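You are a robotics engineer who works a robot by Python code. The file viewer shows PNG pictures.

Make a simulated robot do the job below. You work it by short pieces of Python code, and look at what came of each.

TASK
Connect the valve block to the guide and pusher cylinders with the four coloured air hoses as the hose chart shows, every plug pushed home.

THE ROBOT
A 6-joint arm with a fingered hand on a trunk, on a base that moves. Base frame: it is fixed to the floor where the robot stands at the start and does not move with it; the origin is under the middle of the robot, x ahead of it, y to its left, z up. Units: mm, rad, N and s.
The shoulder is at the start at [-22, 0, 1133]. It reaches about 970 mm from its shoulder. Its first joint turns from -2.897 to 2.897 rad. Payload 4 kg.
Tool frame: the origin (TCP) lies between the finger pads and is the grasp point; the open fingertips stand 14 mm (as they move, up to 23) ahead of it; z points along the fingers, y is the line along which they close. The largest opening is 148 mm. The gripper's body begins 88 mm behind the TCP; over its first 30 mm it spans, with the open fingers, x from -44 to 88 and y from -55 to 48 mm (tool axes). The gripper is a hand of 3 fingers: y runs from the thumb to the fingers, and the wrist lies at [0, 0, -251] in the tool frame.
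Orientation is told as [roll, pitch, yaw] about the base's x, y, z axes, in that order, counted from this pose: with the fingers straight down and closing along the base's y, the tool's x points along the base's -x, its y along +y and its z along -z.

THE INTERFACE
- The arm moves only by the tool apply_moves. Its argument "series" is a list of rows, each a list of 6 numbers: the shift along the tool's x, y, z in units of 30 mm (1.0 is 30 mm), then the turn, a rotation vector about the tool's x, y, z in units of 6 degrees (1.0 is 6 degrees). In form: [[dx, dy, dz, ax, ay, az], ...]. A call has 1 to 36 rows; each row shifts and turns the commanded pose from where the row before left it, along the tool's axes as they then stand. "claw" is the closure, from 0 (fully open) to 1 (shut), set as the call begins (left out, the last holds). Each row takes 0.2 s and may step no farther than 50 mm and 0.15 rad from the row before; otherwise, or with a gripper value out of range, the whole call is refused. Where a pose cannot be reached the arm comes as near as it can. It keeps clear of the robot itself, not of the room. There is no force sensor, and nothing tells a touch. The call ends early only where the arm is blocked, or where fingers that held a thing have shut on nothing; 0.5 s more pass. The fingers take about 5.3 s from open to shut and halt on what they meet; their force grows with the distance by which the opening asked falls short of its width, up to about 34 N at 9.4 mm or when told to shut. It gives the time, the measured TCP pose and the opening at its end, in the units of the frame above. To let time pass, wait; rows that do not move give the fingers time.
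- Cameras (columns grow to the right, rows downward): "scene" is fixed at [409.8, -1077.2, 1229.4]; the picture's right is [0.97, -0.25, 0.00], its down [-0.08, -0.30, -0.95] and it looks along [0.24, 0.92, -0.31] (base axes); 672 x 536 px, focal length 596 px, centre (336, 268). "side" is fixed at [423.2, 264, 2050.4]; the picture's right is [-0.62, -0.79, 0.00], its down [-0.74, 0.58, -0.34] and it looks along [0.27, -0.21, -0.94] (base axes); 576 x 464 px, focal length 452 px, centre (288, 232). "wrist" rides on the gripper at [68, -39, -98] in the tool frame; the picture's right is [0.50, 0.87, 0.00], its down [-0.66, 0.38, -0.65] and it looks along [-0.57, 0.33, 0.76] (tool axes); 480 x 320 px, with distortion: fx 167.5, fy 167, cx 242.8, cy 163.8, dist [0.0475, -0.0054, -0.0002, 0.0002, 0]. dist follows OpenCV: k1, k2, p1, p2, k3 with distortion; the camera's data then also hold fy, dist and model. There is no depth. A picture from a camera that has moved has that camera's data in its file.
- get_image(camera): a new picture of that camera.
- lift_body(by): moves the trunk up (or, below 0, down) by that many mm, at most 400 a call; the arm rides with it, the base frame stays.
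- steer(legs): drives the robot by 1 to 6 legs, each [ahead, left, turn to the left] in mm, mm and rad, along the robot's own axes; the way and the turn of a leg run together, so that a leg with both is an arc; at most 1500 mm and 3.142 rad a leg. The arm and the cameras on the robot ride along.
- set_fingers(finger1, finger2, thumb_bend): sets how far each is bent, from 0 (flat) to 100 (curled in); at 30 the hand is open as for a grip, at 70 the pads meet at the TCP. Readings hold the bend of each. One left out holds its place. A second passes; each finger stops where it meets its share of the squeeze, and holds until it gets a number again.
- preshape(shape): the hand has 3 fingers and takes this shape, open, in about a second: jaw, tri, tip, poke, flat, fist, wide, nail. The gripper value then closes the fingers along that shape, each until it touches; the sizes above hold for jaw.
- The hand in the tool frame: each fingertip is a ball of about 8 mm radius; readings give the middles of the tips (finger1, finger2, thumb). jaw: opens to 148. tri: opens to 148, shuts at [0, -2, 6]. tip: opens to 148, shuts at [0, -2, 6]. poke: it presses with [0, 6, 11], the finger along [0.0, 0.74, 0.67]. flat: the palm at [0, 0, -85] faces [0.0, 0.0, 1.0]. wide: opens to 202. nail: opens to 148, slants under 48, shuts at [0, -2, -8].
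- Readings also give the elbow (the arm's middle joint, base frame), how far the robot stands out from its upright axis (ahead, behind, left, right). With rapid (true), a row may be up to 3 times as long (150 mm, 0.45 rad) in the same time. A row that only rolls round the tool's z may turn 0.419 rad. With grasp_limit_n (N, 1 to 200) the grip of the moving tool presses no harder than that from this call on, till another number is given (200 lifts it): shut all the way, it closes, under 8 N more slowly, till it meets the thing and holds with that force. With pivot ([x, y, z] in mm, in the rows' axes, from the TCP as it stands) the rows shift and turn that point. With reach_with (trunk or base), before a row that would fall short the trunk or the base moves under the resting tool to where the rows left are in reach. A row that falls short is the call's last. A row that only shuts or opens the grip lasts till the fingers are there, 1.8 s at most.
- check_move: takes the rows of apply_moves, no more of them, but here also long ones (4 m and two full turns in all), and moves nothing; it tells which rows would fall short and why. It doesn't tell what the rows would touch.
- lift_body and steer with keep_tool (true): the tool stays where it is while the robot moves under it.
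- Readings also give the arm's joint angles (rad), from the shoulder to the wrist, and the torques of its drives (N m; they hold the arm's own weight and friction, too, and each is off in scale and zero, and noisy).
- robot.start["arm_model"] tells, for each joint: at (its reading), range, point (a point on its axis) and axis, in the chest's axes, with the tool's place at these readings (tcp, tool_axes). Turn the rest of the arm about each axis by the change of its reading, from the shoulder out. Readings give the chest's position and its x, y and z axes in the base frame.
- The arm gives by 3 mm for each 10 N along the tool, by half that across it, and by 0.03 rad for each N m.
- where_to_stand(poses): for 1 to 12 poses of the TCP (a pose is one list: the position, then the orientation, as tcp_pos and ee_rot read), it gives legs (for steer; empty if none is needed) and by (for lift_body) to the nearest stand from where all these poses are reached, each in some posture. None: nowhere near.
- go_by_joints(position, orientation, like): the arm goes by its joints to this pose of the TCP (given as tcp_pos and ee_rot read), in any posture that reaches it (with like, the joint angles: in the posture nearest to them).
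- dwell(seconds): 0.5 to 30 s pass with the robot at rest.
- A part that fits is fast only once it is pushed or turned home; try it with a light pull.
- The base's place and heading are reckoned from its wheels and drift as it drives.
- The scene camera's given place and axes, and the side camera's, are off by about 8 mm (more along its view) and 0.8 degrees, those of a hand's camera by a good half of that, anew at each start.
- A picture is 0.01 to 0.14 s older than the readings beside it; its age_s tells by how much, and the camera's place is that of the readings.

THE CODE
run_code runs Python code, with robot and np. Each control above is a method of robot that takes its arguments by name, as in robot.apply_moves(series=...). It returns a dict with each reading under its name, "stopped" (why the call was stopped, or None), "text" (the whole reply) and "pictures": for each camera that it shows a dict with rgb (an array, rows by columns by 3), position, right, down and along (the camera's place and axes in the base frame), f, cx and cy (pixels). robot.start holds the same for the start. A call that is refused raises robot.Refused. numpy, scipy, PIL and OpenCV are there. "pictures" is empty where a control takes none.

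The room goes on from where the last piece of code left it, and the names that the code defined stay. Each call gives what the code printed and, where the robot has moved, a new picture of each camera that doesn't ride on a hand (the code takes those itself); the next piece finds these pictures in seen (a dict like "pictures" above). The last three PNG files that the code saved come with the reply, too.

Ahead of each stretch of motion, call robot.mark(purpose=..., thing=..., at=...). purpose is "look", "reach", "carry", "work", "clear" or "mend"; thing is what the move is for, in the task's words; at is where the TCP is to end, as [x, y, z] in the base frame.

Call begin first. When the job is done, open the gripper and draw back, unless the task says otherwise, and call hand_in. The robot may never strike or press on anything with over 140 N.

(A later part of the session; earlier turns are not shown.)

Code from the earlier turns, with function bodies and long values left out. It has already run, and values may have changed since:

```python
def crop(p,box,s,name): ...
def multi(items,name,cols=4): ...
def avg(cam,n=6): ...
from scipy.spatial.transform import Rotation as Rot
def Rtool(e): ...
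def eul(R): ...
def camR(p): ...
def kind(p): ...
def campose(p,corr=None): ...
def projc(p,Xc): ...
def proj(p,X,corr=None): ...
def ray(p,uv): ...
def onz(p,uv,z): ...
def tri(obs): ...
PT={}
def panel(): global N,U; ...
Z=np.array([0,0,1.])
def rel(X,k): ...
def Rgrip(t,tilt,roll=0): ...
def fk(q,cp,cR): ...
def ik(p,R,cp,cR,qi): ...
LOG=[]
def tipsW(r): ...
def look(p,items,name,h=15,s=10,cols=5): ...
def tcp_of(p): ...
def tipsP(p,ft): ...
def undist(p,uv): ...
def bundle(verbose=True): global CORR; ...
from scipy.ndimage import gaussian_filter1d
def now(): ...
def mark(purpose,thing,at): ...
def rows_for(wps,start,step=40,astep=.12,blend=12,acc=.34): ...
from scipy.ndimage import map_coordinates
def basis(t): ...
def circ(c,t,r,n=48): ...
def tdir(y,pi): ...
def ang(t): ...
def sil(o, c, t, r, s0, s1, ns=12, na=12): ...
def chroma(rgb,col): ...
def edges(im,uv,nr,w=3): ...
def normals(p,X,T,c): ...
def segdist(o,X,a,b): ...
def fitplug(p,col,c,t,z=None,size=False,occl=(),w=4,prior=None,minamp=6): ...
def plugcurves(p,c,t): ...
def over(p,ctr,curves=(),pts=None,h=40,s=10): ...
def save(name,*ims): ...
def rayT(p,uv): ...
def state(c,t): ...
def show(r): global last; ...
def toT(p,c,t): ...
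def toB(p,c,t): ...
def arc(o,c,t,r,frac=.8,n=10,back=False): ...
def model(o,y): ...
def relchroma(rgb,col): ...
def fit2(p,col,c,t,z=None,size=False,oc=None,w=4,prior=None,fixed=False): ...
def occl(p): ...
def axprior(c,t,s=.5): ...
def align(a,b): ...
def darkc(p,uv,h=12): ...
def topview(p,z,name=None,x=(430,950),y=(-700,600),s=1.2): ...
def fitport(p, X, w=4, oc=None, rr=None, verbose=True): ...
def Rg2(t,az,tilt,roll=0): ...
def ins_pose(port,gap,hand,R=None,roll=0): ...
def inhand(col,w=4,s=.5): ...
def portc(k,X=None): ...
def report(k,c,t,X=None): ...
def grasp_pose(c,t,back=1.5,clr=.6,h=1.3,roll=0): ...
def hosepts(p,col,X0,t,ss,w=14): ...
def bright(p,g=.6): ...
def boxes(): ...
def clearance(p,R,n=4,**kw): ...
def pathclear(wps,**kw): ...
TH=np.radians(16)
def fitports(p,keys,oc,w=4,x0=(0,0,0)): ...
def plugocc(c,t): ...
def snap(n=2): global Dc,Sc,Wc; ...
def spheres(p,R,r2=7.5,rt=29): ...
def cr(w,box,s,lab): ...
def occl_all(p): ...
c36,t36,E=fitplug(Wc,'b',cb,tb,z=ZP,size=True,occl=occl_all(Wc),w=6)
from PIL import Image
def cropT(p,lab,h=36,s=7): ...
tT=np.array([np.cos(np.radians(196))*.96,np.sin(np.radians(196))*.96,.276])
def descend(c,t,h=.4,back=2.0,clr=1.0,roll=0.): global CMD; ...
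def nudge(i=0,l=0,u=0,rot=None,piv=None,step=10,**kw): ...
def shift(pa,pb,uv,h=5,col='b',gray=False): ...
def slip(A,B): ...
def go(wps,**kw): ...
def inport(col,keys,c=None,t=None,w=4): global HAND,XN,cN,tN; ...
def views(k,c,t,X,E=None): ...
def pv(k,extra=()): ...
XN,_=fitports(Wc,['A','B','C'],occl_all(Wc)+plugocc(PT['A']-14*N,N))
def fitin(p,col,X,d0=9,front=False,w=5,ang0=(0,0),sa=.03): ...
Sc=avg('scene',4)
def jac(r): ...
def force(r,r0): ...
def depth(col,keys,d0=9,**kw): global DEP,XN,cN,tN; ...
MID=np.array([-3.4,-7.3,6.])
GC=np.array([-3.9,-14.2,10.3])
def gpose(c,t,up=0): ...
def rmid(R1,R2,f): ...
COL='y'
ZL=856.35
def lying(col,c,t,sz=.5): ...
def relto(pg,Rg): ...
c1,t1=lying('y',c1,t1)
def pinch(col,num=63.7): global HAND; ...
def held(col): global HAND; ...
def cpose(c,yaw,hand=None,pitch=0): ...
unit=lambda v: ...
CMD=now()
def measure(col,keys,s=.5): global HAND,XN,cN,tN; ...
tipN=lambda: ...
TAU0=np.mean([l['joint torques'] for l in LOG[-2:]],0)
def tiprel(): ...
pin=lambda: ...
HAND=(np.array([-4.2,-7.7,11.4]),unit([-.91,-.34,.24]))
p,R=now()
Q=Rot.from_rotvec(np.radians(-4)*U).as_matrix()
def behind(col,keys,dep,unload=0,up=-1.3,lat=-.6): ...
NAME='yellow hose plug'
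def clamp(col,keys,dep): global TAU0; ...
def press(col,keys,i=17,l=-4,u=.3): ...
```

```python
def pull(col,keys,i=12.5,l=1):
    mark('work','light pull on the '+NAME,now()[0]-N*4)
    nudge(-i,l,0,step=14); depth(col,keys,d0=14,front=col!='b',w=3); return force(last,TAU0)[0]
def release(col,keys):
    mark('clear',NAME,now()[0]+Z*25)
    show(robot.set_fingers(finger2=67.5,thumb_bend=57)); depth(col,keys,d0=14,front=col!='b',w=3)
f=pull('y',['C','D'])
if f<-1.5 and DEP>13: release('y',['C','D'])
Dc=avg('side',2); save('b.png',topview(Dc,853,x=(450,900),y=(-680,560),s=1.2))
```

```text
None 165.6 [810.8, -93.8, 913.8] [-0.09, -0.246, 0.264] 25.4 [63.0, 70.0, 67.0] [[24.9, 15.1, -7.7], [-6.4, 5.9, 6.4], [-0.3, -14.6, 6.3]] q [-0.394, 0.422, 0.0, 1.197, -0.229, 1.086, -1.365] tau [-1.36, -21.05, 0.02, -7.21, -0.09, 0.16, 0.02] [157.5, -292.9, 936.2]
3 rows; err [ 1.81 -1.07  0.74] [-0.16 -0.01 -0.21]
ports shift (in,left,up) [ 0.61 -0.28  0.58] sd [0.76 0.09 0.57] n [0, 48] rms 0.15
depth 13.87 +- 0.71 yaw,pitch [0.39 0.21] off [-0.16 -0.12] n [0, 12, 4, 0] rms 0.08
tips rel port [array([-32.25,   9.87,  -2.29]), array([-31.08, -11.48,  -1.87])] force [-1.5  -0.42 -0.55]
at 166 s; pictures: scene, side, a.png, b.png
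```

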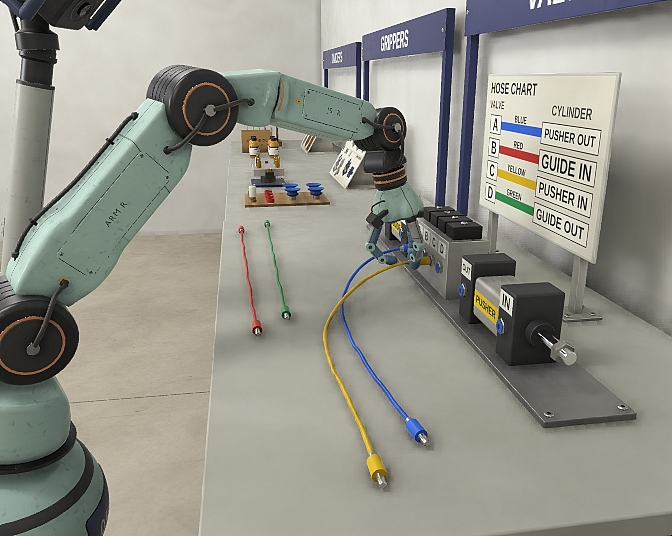

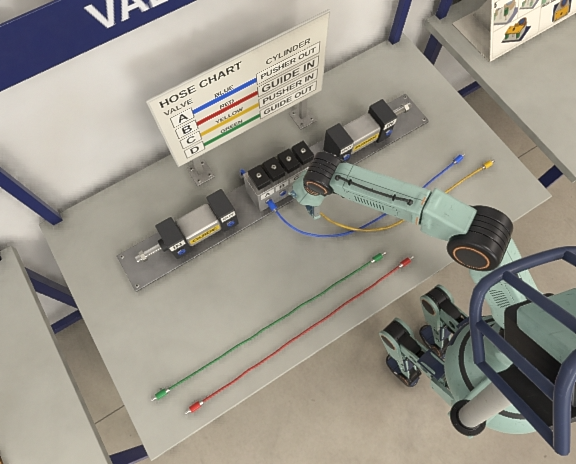

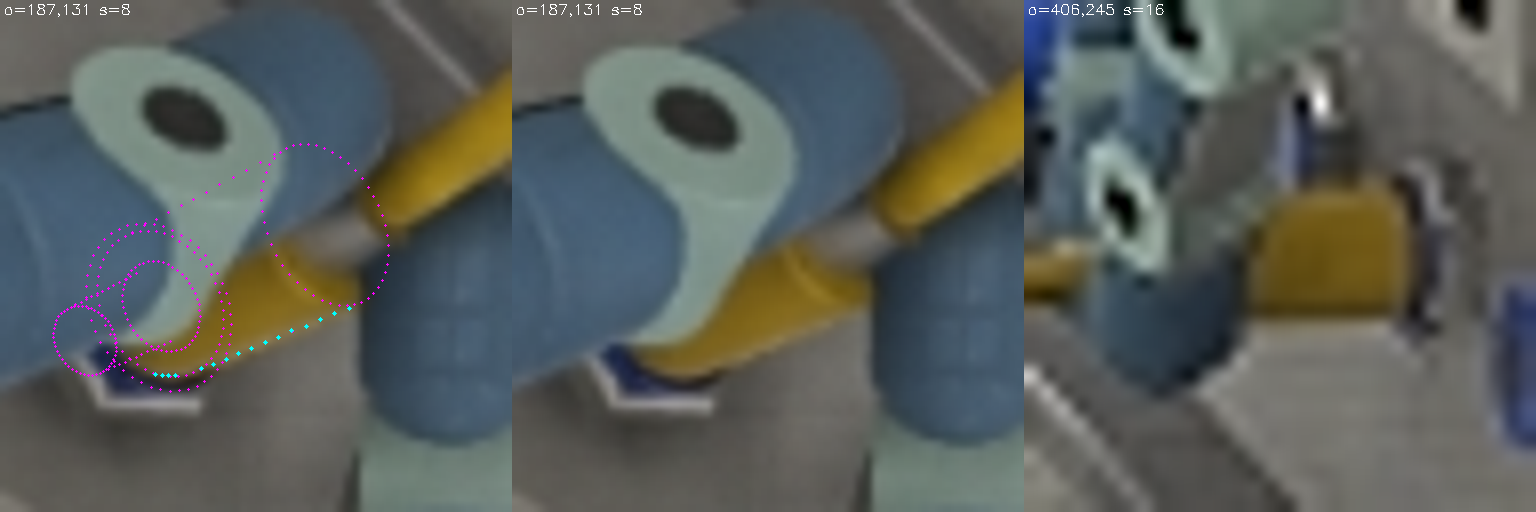

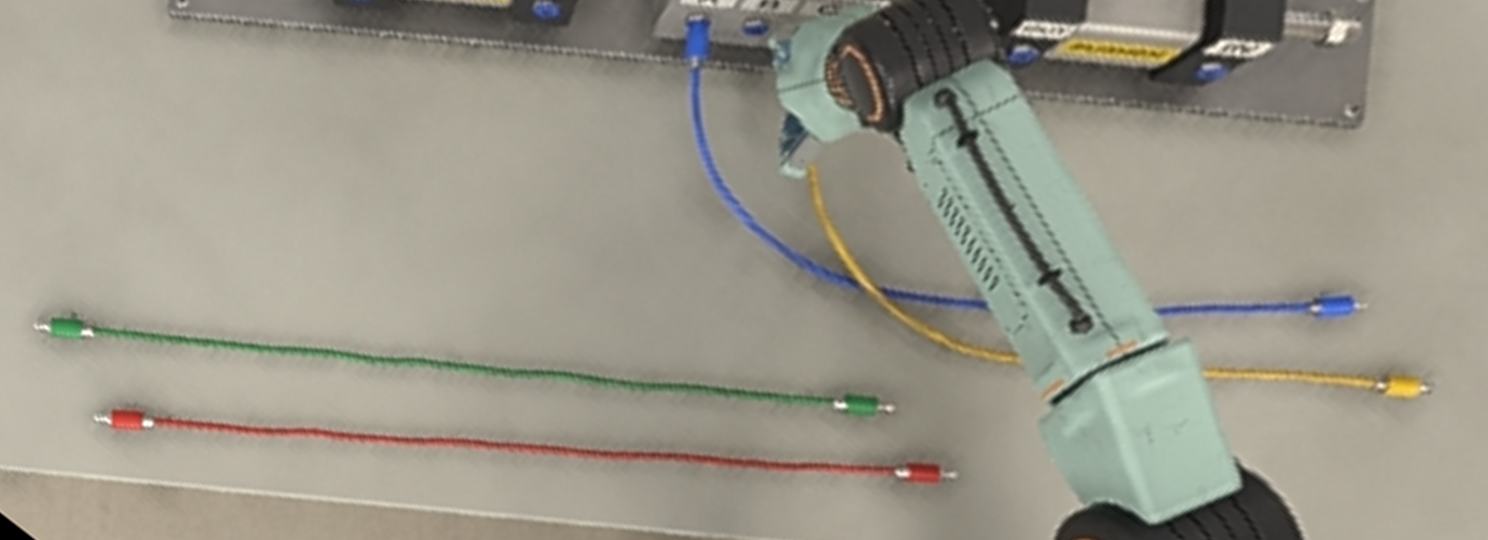

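```python
f=pull('y',['C','D'],i=2,l=0)
assert f<-2 and DEP>13
release('y',['C','D']); W78=Wc
def goto_plug(col,c,t,name,over_=45,f=.75):
    global CMD,COL,NAME,c1,t1
    CMD=now(); p,R=CMD; ph,Rh=gpose(c,t,17)
    wps=[(p+Z*28-N*4+U*1.5,R),(ph*f+p*(1-f)+Z*over_,rmid(R,Rh,.8)),(ph,Rh)]
    pc=pathclear(wps,rt=33,r2=14); print(pc); assert pc[0]>6
    mark('reach',name,gpose(c,t)[0]); COL=col; NAME=name
    go(wps,step=45,astep=.14,blend=10)
    show(robot.set_fingers(finger2=70.3,thumb_bend=57))
    c1,t1=lying(col,c,t)
EXTRA=[]
goto_plug('g',np.r_[PT['gR'][:2],ZL],-U,'green hose plug')
```

```text
None 166.1 [810.4, -92.8, 913.1] [-0.09, -0.246, 0.266] 25.8 [63.0, 70.0, 67.0] [[24.9, 15.1, -7.7], [-6.7, 4.7, 5.5], [-0.3, -14.6, 6.3]] q [-0.396, 0.421, 0.0, 1.201, -0.229, 1.084, -1.363] tau [-1.38, -21.34, -0.48, -7.09, 0.04, 0.44, 0.02] [157.5, -293.0, 936.2]
1 rows; err [ 1.55  0.32 -0.89] [-0.17  0.07 -0.06]
ports shift (in,left,up) [-0.18  0.23 -0.71] sd [0.71 0.09 0.52] n [0, 48] rms 0.19
depth 14.02 +- 0.69 yaw,pitch [0.27 0.16] off [-0.1  -0.08] n [0, 12, 4, 0] rms 0.08
tips rel port [array([-33.44,   9.71,  -1.59]), array([-32.65, -10.62,  -2.21])] force [-2.86 -0.62  0.02]
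None 167.0 [809.9, -94.0, 914.6] [-0.09, -0.246, 0.266] 37.2 [63.0, 66.0, 58.0] [[24.9, 15.1, -7.7], [-13.2, 7.0, 6.0], [0.1, -29.0, 6.1]] q [-0.396, 0.421, 0.0, 1.203, -0.23, 1.084, -1.361] tau [-0.85, -20.57, -0.25, -8.2, -0.16, -0.22, 0.0] [157.1, -293.1, 936.2]
ports shift (in,left,up) [0.31 1.26 0.31] sd [0.97 0.1  0.73] n [0, 28] rms 0.14
depth 15.96 +- 0.60 yaw,pitch [-2.82  3.72] off [ 0.13 -0.5 ] n [12, 12, 20, 4] rms 0.25
tips rel port [array([-29.18,  13.96,  -0.58]), array([-29.33, -24.42,  -0.67])] force [ 0.28  0.07 -0.21]
(16.7, 'F2dip', 'B')
None 170.5 [575.4, -147.3, 880.8] [-0.074, -0.27, -1.395] 41.0 [63.0, 67.0, 56.0] [[24.9, 15.1, -7.7], [-11.5, 6.8, 5.2], [0.0, -33.2, 6.2]] q [-0.562, 0.087, 0.0, 1.866, -0.363, 1.199, 0.564] tau [-0.42, -13.12, -0.04, -7.09, -0.07, 0.2, -0.02] [157.1, -293.1, 936.2]
15 rows; err [-0.3  -0.27 -1.65] [ 0.19  0.29 -0.19]
None 171.4 [575.8, -147.1, 881.0] [-0.077, -0.269, -1.394] 41.0 [63.0, 70.0, 56.0] [[24.9, 15.1, -7.7], [-6.9, 3.8, 5.6], [0.0, -33.2, 6.2]] q [-0.562, 0.087, 0.0, 1.862, -0.363, 1.201, 0.56] tau [-0.55, -13.78, -0.29, -6.76, -0.16, 0.14, 0.02] [157.2, -293.1, 936.2]
plug g [ 563.02 -158.12  853.79] [-95.76   0.01] [ 8.  25.4] n 37 rms px 0.2 sd [0.16 0.62 0.55] [0.48 0.12]
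plug g [ 562.82 -157.37  854.46] [-95.92   0.01] [ 8.  25.4] n 37 rms px 0.22 sd [0.16 0.58 0.52] [0.51 0.11]
tips rel plug (fwd,left,up) [array([-41.72,  20.  ,  24.97]), array([-5.71, 17.51, 21.37]), array([ -2.52, -19.99,  21.83])]
in tool free [ -2.51 -12.77  28.64] fused (array([ -1.94, -12.89,  27.8 ]), array([-0.93, -0.25,  0.27]))
at 171 s; pictures: scene, side, a.png
```

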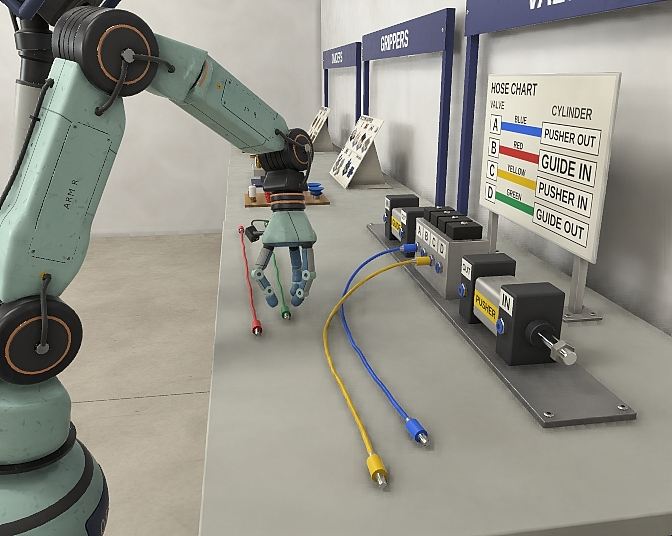

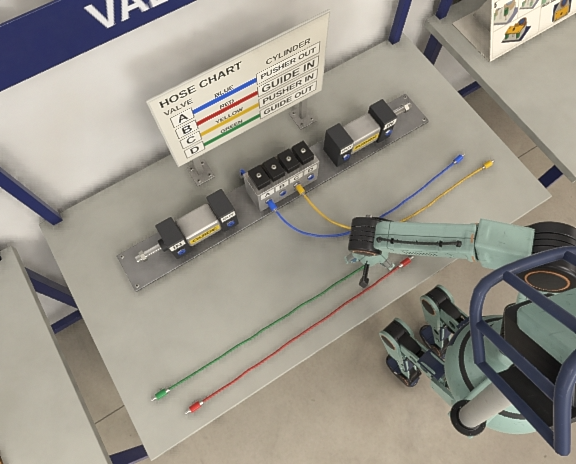

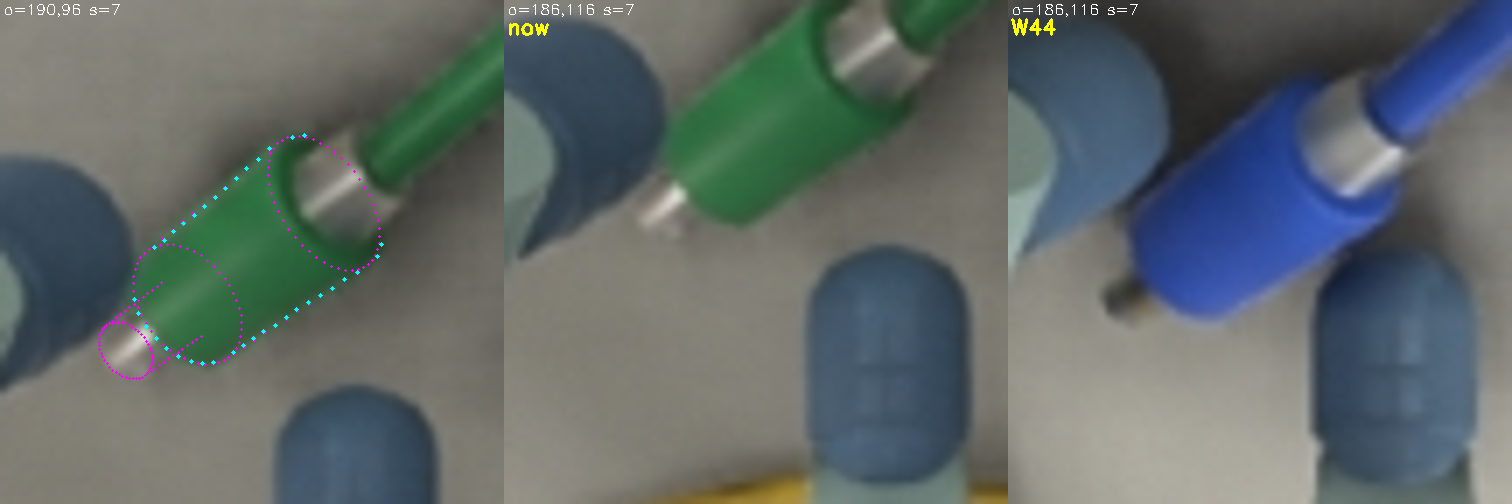

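```python
_edges0=edges; RGBNOW=[None]
def edges2(im,uv,nr,w=3):
    d,amp=_edges0(im,uv,nr,w); rgb=RGBNOW[0]
    if rgb is None: return d,amp
    s=np.arange(-2.5,2.51,.1); out=[]
    for p,n,d0 in zip(uv,nr,d):
        q=p+np.outer(s+d0,n); g=sum(gaussian_filter1d(map_coordinates(rgb[...,k],[q[:,1]-.5,q[:,0]-.5],order=1,mode='nearest'),6,order=1,mode='nearest')**2 for k in range(3))
        g[:15]=0; g[-15:]=0; i=np.argmax(g); out.append(d0+(s[i] if 15<i<len(s)-16 else 0))
    return np.array(out),amp
edges=edges2
W79=Wc
for k,col,cc in(('W20','b',[-4,-13,9]),('W36','b',None),('W37','b',[-4,-13,9]),('W43','b',[-4,-13,14]),('W44','b',[-4,-13,10]),('W79','g',[-2,-13,27])):
    p=globals()[k]; cp,tp=toB(p,np.array(cc,float),tT) if cc else (c36,t36)
    for mode in(0,1):
        RGBNOW[0]=p['rgb'].astype(float) if mode else None
        c,t,E=fitplug(p,col,cp,tp,occl=occl_all(p),w=5,prior=lambda y:[y[4]/.002])
RGBNOW[0]=None
tp_=tipsP(Wc,Wc['ft']); o=np.array(Sc['position'])
cf,tf,_=fitplug(Wc,'g',c1,t1,z=ZL,occl=occl_all(Wc),w=3)
save('a.png',over(Sc,cf+Z*12,plugcurves(Sc,cf,tf)+[circ(x-Z,unit(x-o),8.5,40) for x in tp_[1:]],h=28,s=14),over(Sc,cf+Z*12,h=28,s=14))
```

```text
plug b [787.44  50.15 856.71] [62.19 -0.01] [ 8.  25.4] n 40 rms px 0.17 sd [0.07 0.44 0.33] [0.39 0.12]
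plug b [787.43  49.05 857.45] [61.77 -0.03] [ 8.  25.4] n 40 rms px 0.25 sd [0.1  0.62 0.45] [0.42 0.12]
plug b [802.39  37.46 856.48] [43.32 -0.  ] [ 8.  25.4] n 40 rms px 0.12 sd [0.2  0.42 0.42] [0.39 0.11]
plug b [802.95  38.21 855.53] [42.92 -0.  ] [ 8.  25.4] n 40 rms px 0.22 sd [0.23 0.47 0.46] [0.49 0.11]
plug b [802.4   38.14 856.5 ] [43.31  0.  ] [ 8.  25.4] n 40 rms px 0.14 sd [0.2  0.41 0.32] [0.37 0.11]
plug b [802.28  37.68 856.61] [42.36 -0.01] [ 8.  25.4] n 40 rms px 0.22 sd [0.2  0.42 0.34] [0.43 0.12]
plug b [801.23  38.86 856.33] [46.91 -0.01] [ 8.  25.4] n 40 rms px 0.13 sd [0.19 0.4  0.34] [0.39 0.11]
plug b [801.78  39.54 855.51] [45.99 -0.01] [ 8.  25.4] n 40 rms px 0.27 sd [0.23 0.47 0.4 ] [0.44 0.12]
plug b [801.77  37.41 856.38] [47.07 -0.  ] [ 8.  25.4] n 40 rms px 0.15 sd [0.18 0.39 0.32] [0.37 0.11]
plug b [801.65  36.77 856.78] [46.01 -0.01] [ 8.  25.4] n 40 rms px 0.26 sd [0.2  0.44 0.36] [0.43 0.12]
plug g [ 563.03 -158.16  853.75] [-95.74   0.01] [ 8.  25.4] n 37 rms px 0.2 sd [0.16 0.61 0.54] [0.49 0.12]
plug g [ 563.28 -158.87  853.23] [-94.71   0.01] [ 8.  25.4] n 38 rms px 0.43 sd [0.21 0.78 0.69] [0.57 0.12]
plug g [ 562.27 -155.4   856.35] [-95.86  -0.  ] [ 8.  25.4] n 37 rms px 0.36 sd [0.09 0.14 0.02] [0.64 0.06]
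at 171 s; pictures: a.png
```

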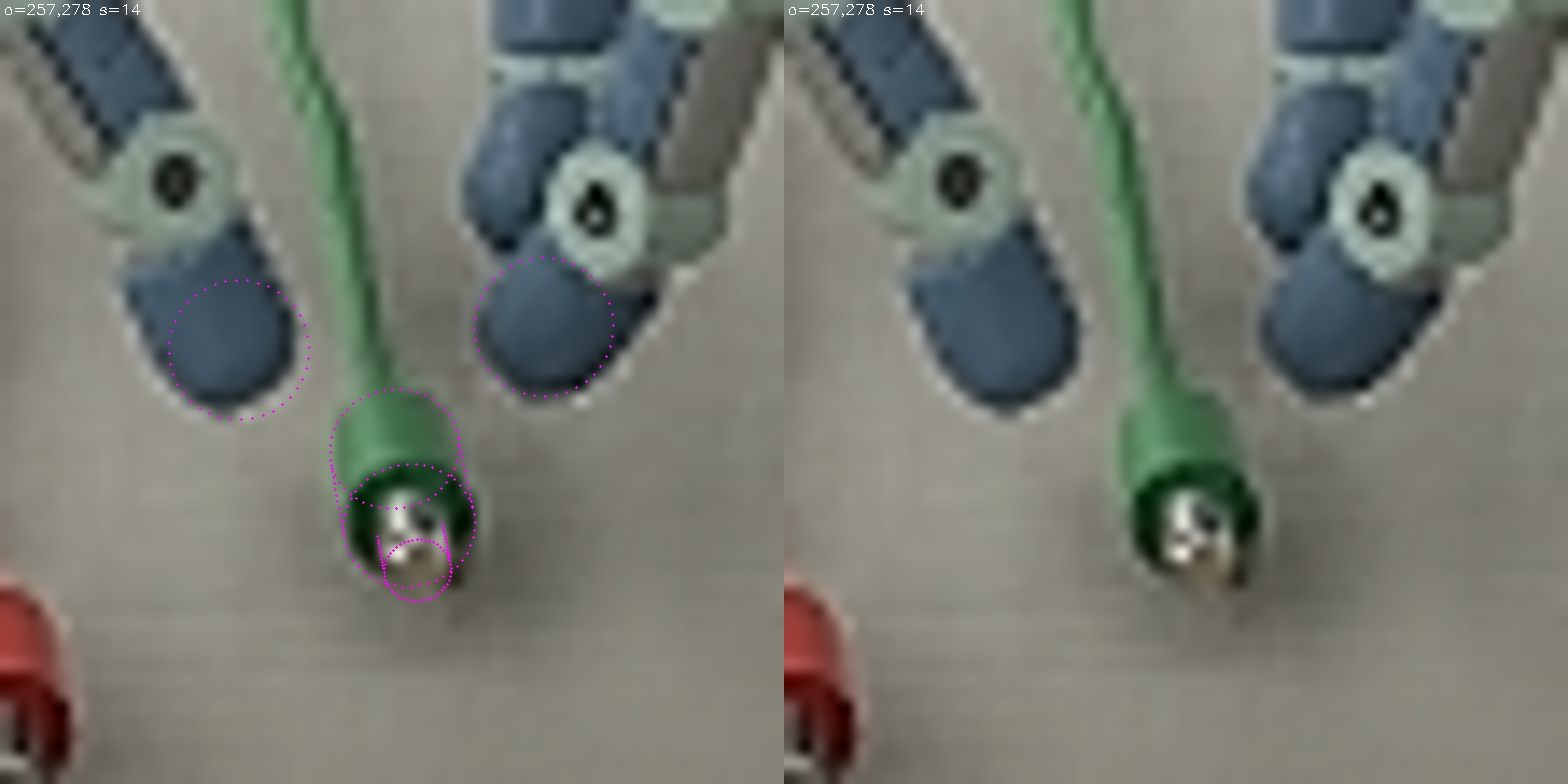

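```python
EB={'b':0,'y':.06,'g':.2,'r':.1}; _chroma0=chroma; CURC=['b']
def chroma(rgb,col): CURC[0]=col; return _chroma0(rgb,col)
def edges(im,uv,nr,w=3):
    d,amp=_edges0(im,uv,nr,w); return d+EB[CURC[0]],amp
EB['g']=0; fitplug(Wc,'g',cf,tf,z=ZL,size=True,occl=occl_all(Wc),w=3); EB['g']=.22
c1,t1=lying('g',cf,tf,sz=.3)
def gpose(c,t,up=0):
    t=t*[1,1,0]; t=t/np.linalg.norm(t); R=Rg2(t,195,TH,0.015); return c-R@GC+up*Z,R
GC=np.array([-3.9,-13.9,10.2])
go([relto(*gpose(c1,t1))],step=12)
c1,t1=lying('g',c1,t1)
def tipview():
    o=np.array(Sc['position']); tp_=tipsP(Wc,Wc['ft']); save('b.png',over(Sc,c1,plugcurves(Sc,c1,t1)+[circ(x-Z,unit(x-o),8.5,40) for x in tp_[1:]],h=24,s=12),over(Sc,c1,h=24,s=12))
tipview()
```

```text
plug g [ 562.26 -155.48  856.35] [-95.69  -0.  ] [ 7.69 25.73] n 36 rms px 0.13 sd [0.06 0.16 0.02] [0.44 0.06]
plug g [ 562.56 -156.6   855.34] [-95.96   0.01] [ 8.  25.4] n 37 rms px 0.17 sd [0.15 0.52 0.47] [0.46 0.11]
plug g [ 562.38 -155.95  855.94] [-95.9  -0. ] [ 8.  25.4] n 37 rms px 0.18 sd [0.12 0.39 0.36] [0.47 0.11]
tips rel plug (fwd,left,up) [array([-40.35,  20.6 ,  23.48]), array([-4.34, 18.1 , 19.89]), array([ -1.17, -19.41,  20.35])]
in tool free [ -1.4  -13.11  26.75] fused (array([ -0.91, -13.22,  26.01]), array([-0.93, -0.25,  0.27]))
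None 172.6 [574.6, -148.4, 864.4] [-0.055, -0.273, -1.408] 41.0 [63.0, 70.0, 56.0] [[24.9, 15.1, -7.7], [-6.9, 3.8, 5.6], [0.0, -33.2, 6.2]] q [-0.56, 0.094, 0.0, 1.909, -0.387, 1.14, 0.602] tau [-1.04, -13.27, -0.15, -6.68, 0.0, 0.1, 0.02] [157.2, -293.1, 936.2]
3 rows; err [-0.69 -1.79 -1.58] [ 0.18  0.26 -0.11]
plug g [ 563.12 -157.26  856.46] [-95.71   0.  ] [ 8.  25.4] n 40 rms px 0.24 sd [0.15 0.51 0.38] [0.46 0.11]
plug g [ 563.11 -157.25  856.46] [-95.7    0.01] [ 8.  25.4] n 40 rms px 0.24 sd [0.13 0.44 0.32] [0.47 0.11]
tips rel plug (fwd,left,up) [array([-38.18,  19.16,   7.19]), array([-2.19, 16.41,  3.63]), array([  0.64, -21.13,   3.23])]
in tool free [ -3.84 -12.41   9.45] fused (array([ -3.83, -12.41,   9.45]), array([-0.93, -0.25,  0.28]))
at 173 s; pictures: scene, side, a.png, b.png
```

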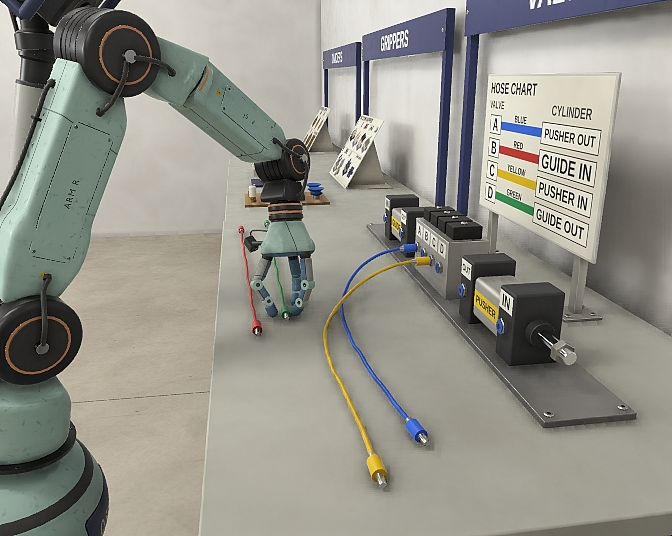

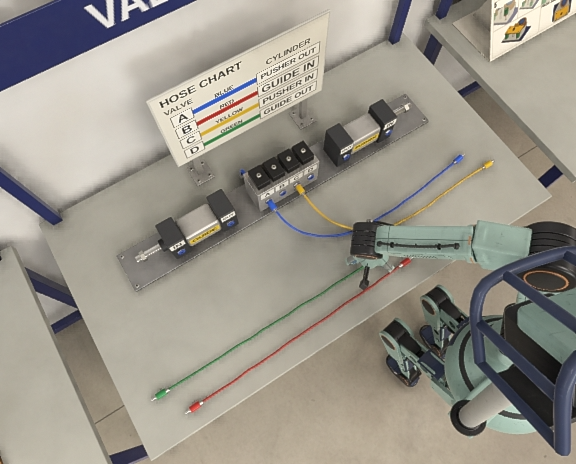

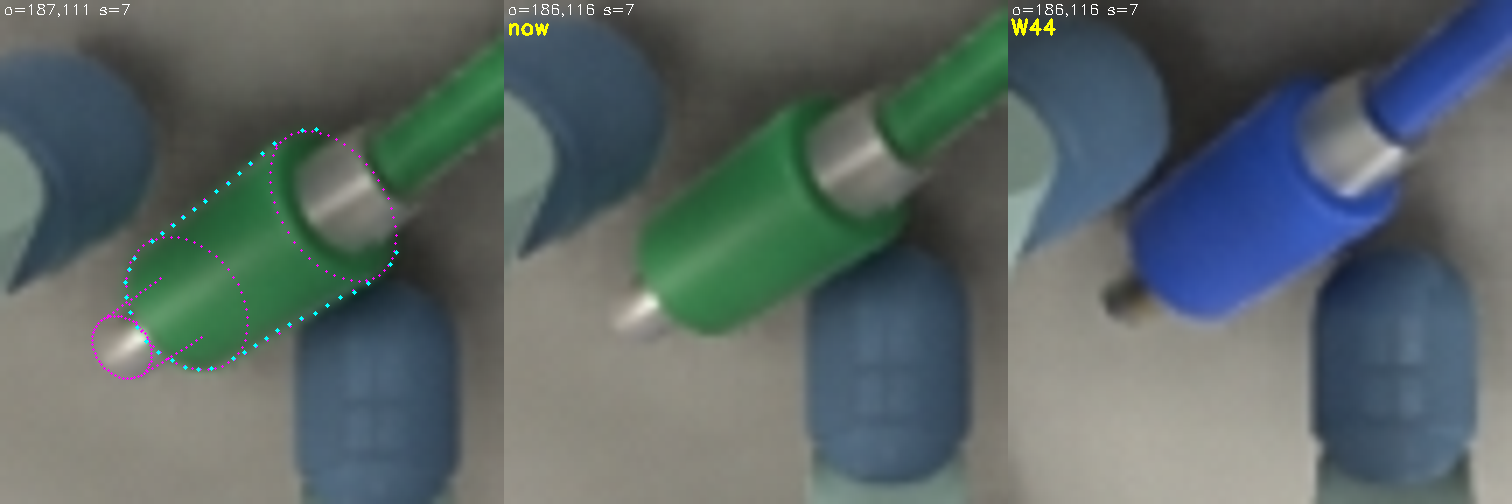

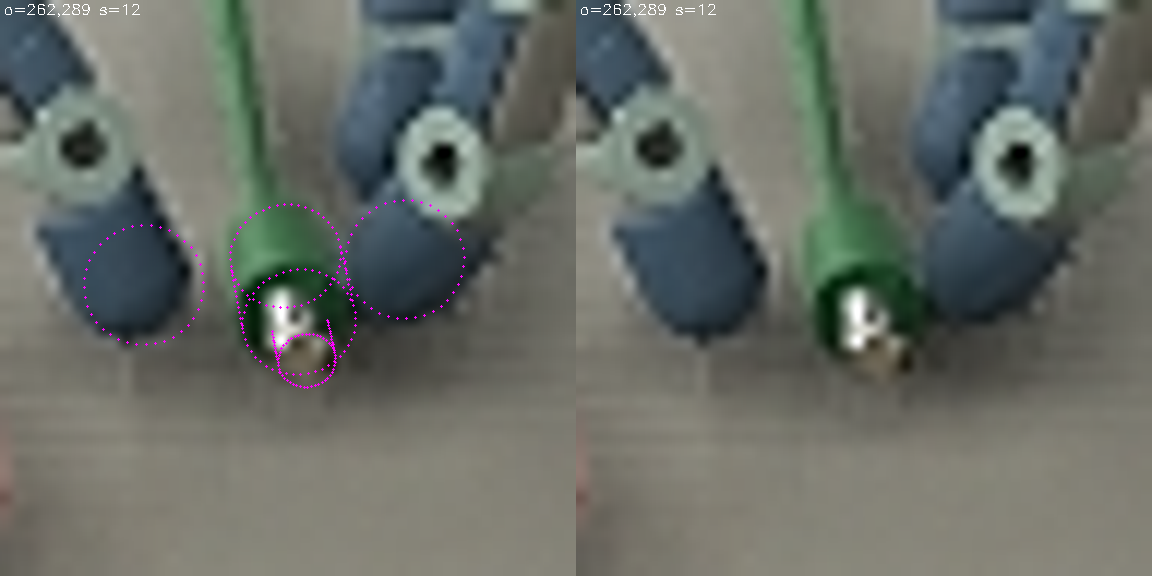

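```python
pinch('g'); c1,t1=toB(Wc,*HAND); tipview(); W80=Wc
```

```text
None 173.8 [574.9, -148.5, 864.7] [-0.054, -0.274, -1.407] 28.5 [63.0, 68.0, 63.0] [[24.9, 15.1, -7.7], [-8.1, 6.3, 6.6], [0.6, -20.0, 5.3]] q [-0.562, 0.094, 0.0, 1.906, -0.387, 1.141, 0.6] tau [-0.43, -12.55, -0.04, -5.71, -0.11, 0.15, 0.05] [157.1, -293.1, 936.2]
plug g [ 562.99 -155.75  857.92] [-96.05   0.97] [ 8.  25.4] n 19 rms px 0.15 sd [0.45 0.81 0.82] [1.11 1.56]
plug g [ 563.12 -156.    857.69] [-96.05   0.97] [ 8.  25.4] n 19 rms px 0.15 sd [0.49 0.9  0.9 ] [1.13 1.62]
tips rel plug (fwd,left,up) [array([-36.96,  19.29,   6.22]), array([-0.27, 19.5 ,  1.27]), array([-2.08, -8.17,  1.65])]
HAND (array([ -3.02, -12.55,   7.57]), array([-0.93, -0.25,  0.26])) tcp moved [ 0.11  0.23 -0.13] d 27.732111351283734
at 174 s; pictures: scene, side, a.png, b.png
```

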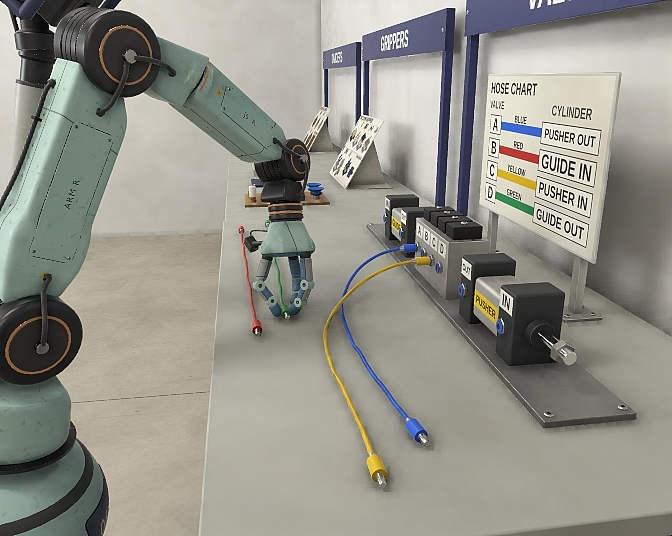

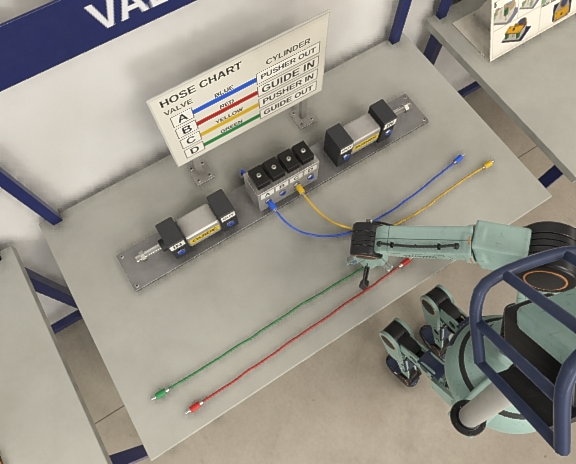

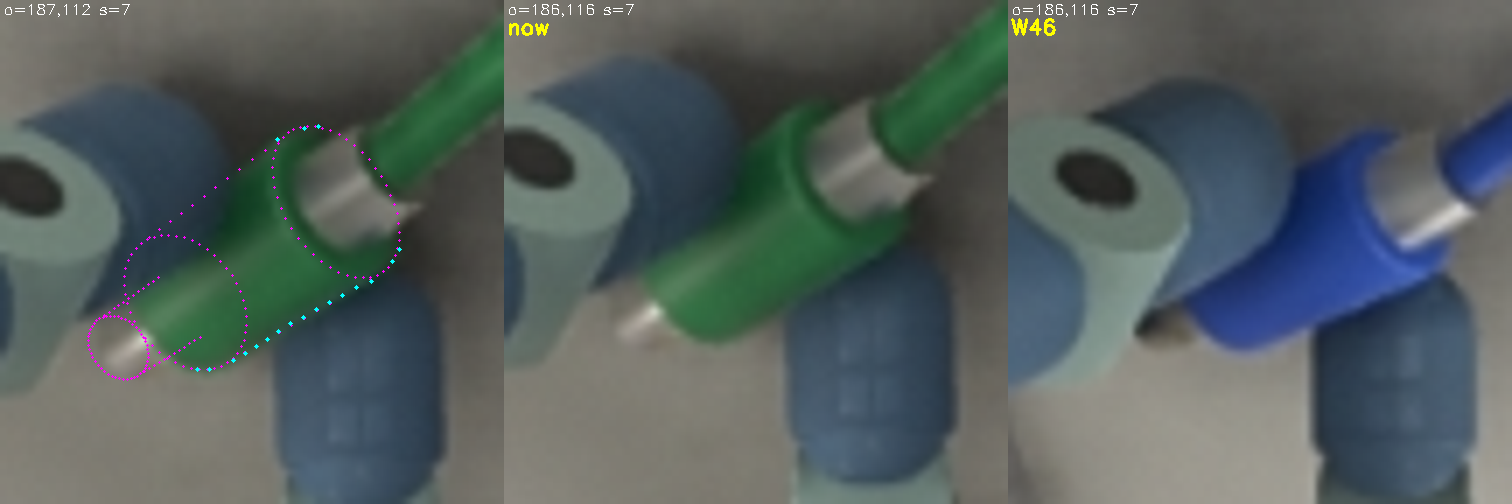

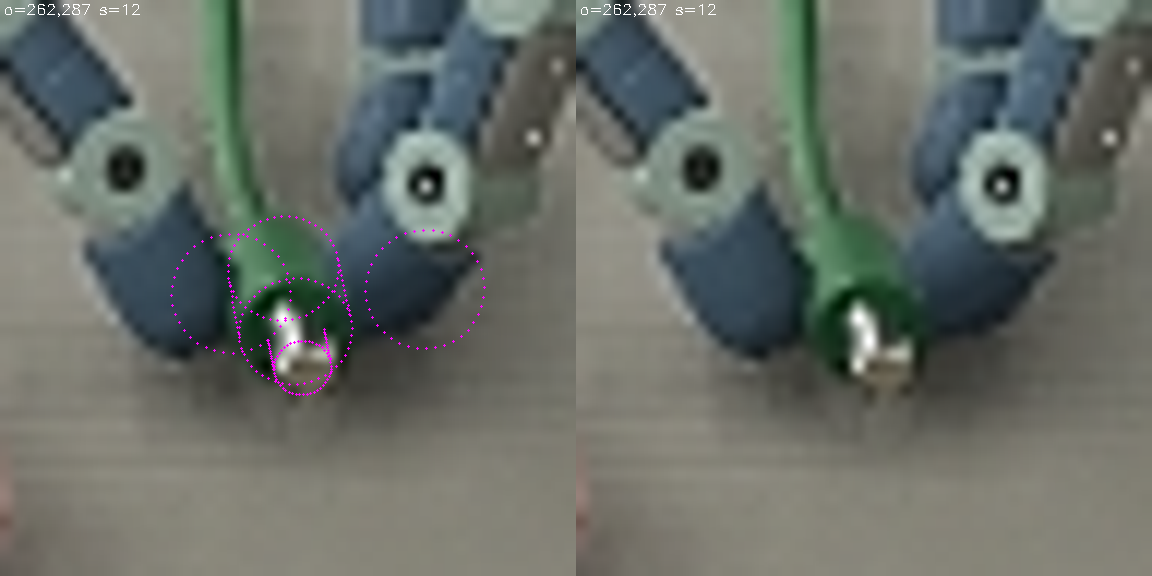

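```python
HAND=(np.array([-3.5,-12.6,8.0]),unit([-.93,-.26,.25]))
H2=(HAND[0],unit([-.94,-.28,.19]))
pI,RI_=ins_pose(PT['D'],7.5,H2); pH,_=ins_pose(PT['D'],-10,H2,RI_); print(clearance(pH,RI_,rt=27,r2=13))
CMD=now(); p,R=CMD
wps=[(p+Z*22,R),cpose([640,-185,915],-50),cpose([740,-163,922],-15),(pI-N*14+Z*2,RI_),(pI,RI_)]
print(pathclear(wps,rt=25,r2=7))
mark('carry',NAME,pI)
go(wps,step=40,astep=.12,blend=10)
EXTRA=[(PT[k],PT[k]-N*34,9.) for k in 'AC']
W81=measure('g',['D','PO'],s=.5); S81=Sc
Image.fromarray(np.uint8(Wc['rgb'])).resize((960,640),Image.LANCZOS).save('c.png')
```

```text
[(1.4, 'F2dip', 'C'), (1.6, 'F2pip', 'valve'), (6.9, 'F2dip', 'valve'), (8.4, 'Ttip', 'D')]
(18.5, 'F2dip', 'C')
None 178.1 [803.6, -132.3, 918.9] [-0.059, -0.187, 0.202] 34.8 [63.0, 71.0, 59.0] [[24.9, 15.1, -7.7], [-6.0, -0.1, 4.4], [0.6, -25.9, 4.8]] q [-0.321, 0.398, 0.0, 1.208, -0.164, 1.145, -1.403] tau [-0.47, -21.31, -0.17, -7.93, -0.16, -0.21, 0.03] [157.3, -293.0, 936.2]
17 rows; err [-1.55 -2.05 -0.09] [-0.2  -0.34  0.08]
plug g [ 808.72 -144.99  911.13] [-4.53  0.32] [ 8.  25.4] n 21 rms px 0.1 sd [0.37 0.19 0.42] [0.96 1.63]
tips rel plug (fwd,left,up) [array([-37.2 ,  19.47,   8.39]), array([-1.65, 13.17,  3.  ]), array([ -0.96, -13.46,   2.89])]
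in hand (array([ -3.43, -13.04,   7.74]), array([-0.95, -0.27,  0.19]))
ports shift (in,left,up) [-0.42 -0.08 -0.52] sd [0.14 0.07 0.11] n [17, 13] rms 0.36
tip rel port (in,left,up) [-8.36 -2.11  0.93] yaw,pitch off [0.94 0.32]
at 178 s; pictures: scene, side, a.png, b.png, c.png
```

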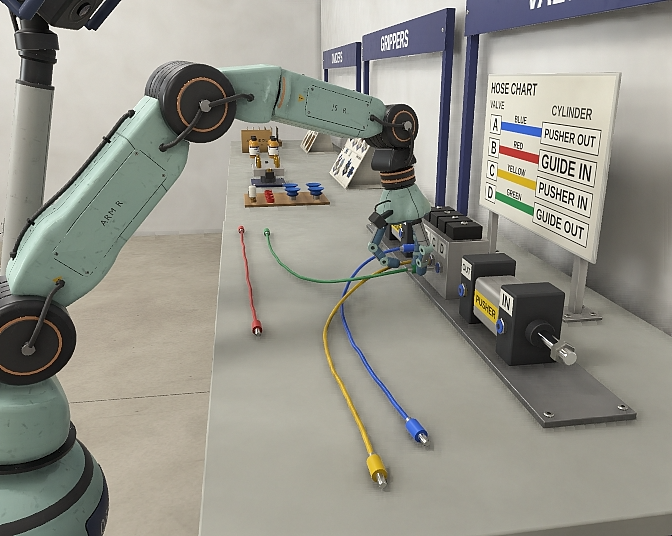

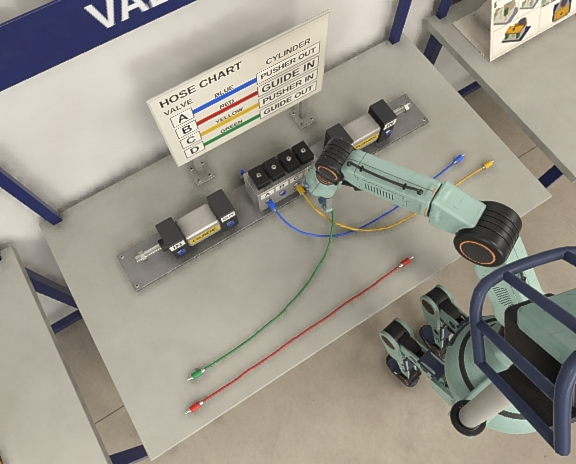

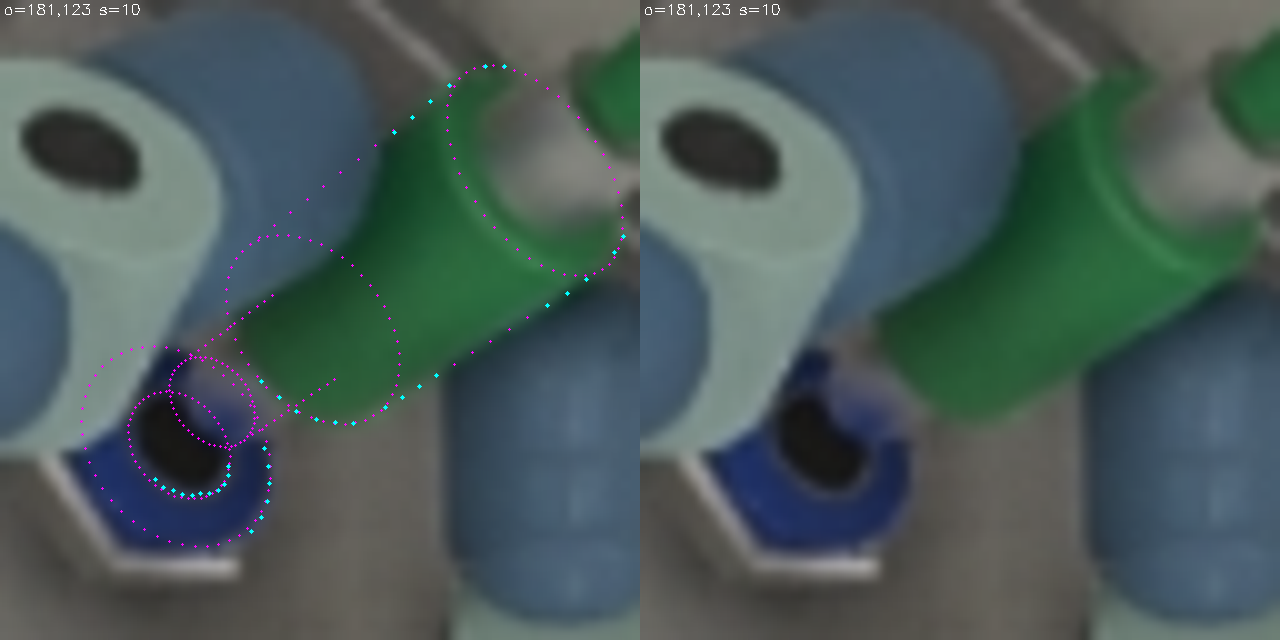

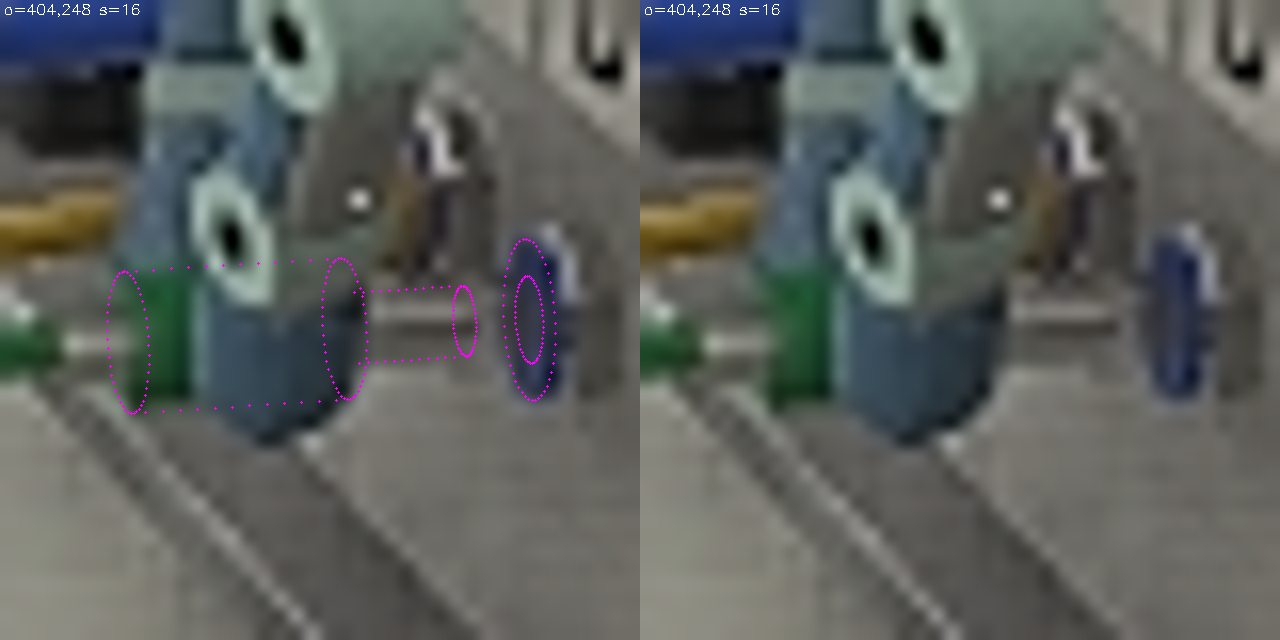

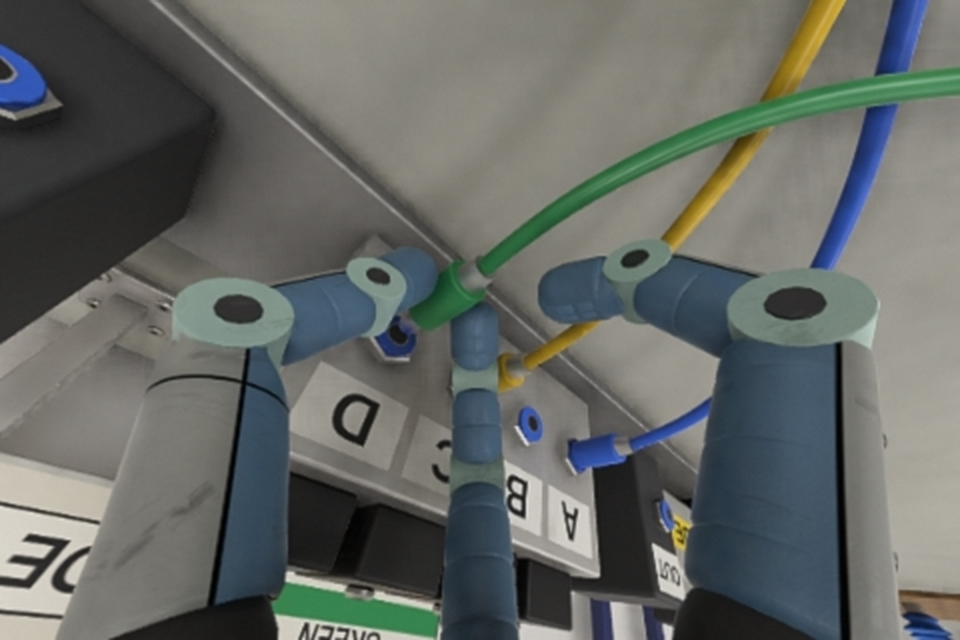

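```python
mark('work','green hose plug into valve port D',ins_pose(PT['D'],-8,HAND)[0])
nudge(6.6,2.1,-.8,step=14)
W82=measure('g',['D','PO'],s=.3); S82=Sc; slip(W81,W82)
```

```text
None 179.0 [809.5, -129.4, 918.9] [-0.059, -0.19, 0.2] 34.8 [63.0, 71.0, 59.0] [[24.9, 15.1, -7.7], [-6.0, -0.1, 4.4], [0.6, -25.9, 4.8]] q [-0.321, 0.421, 0.0, 1.168, -0.162, 1.161, -1.405] tau [-0.31, -21.14, -0.05, -7.79, -0.09, -0.27, -0.03] [157.2, -293.1, 936.2]
2 rows; err [ 0.22 -0.66  2.42] [-0.2  -0.35  0.04]
plug g [ 817.25 -142.17  912.92] [-4.72  0.71] [ 8.  25.4] n 21 rms px 0.15 sd [0.28 0.16 0.34] [0.98 1.61]
tips rel plug (fwd,left,up) [array([-37.19,  19.39,   8.55]), array([-1.67, 13.18,  2.93]), array([ -0.9 , -13.44,   2.81])]
in hand (array([ -3.44, -13.06,   7.66]), array([-0.95, -0.27,  0.18]))
ports shift (in,left,up) [1.08 0.95 0.54] sd [0.45 0.17 0.19] n [2, 4] rms 0.07
tip rel port (in,left,up) [-1.64  0.4   1.85] yaw,pitch off [0.75 0.71]
rear shift: fwd mm 0.27 perp px (+ = up/left) 0.05
at 179 s; pictures: scene, side, a.png, b.png
```

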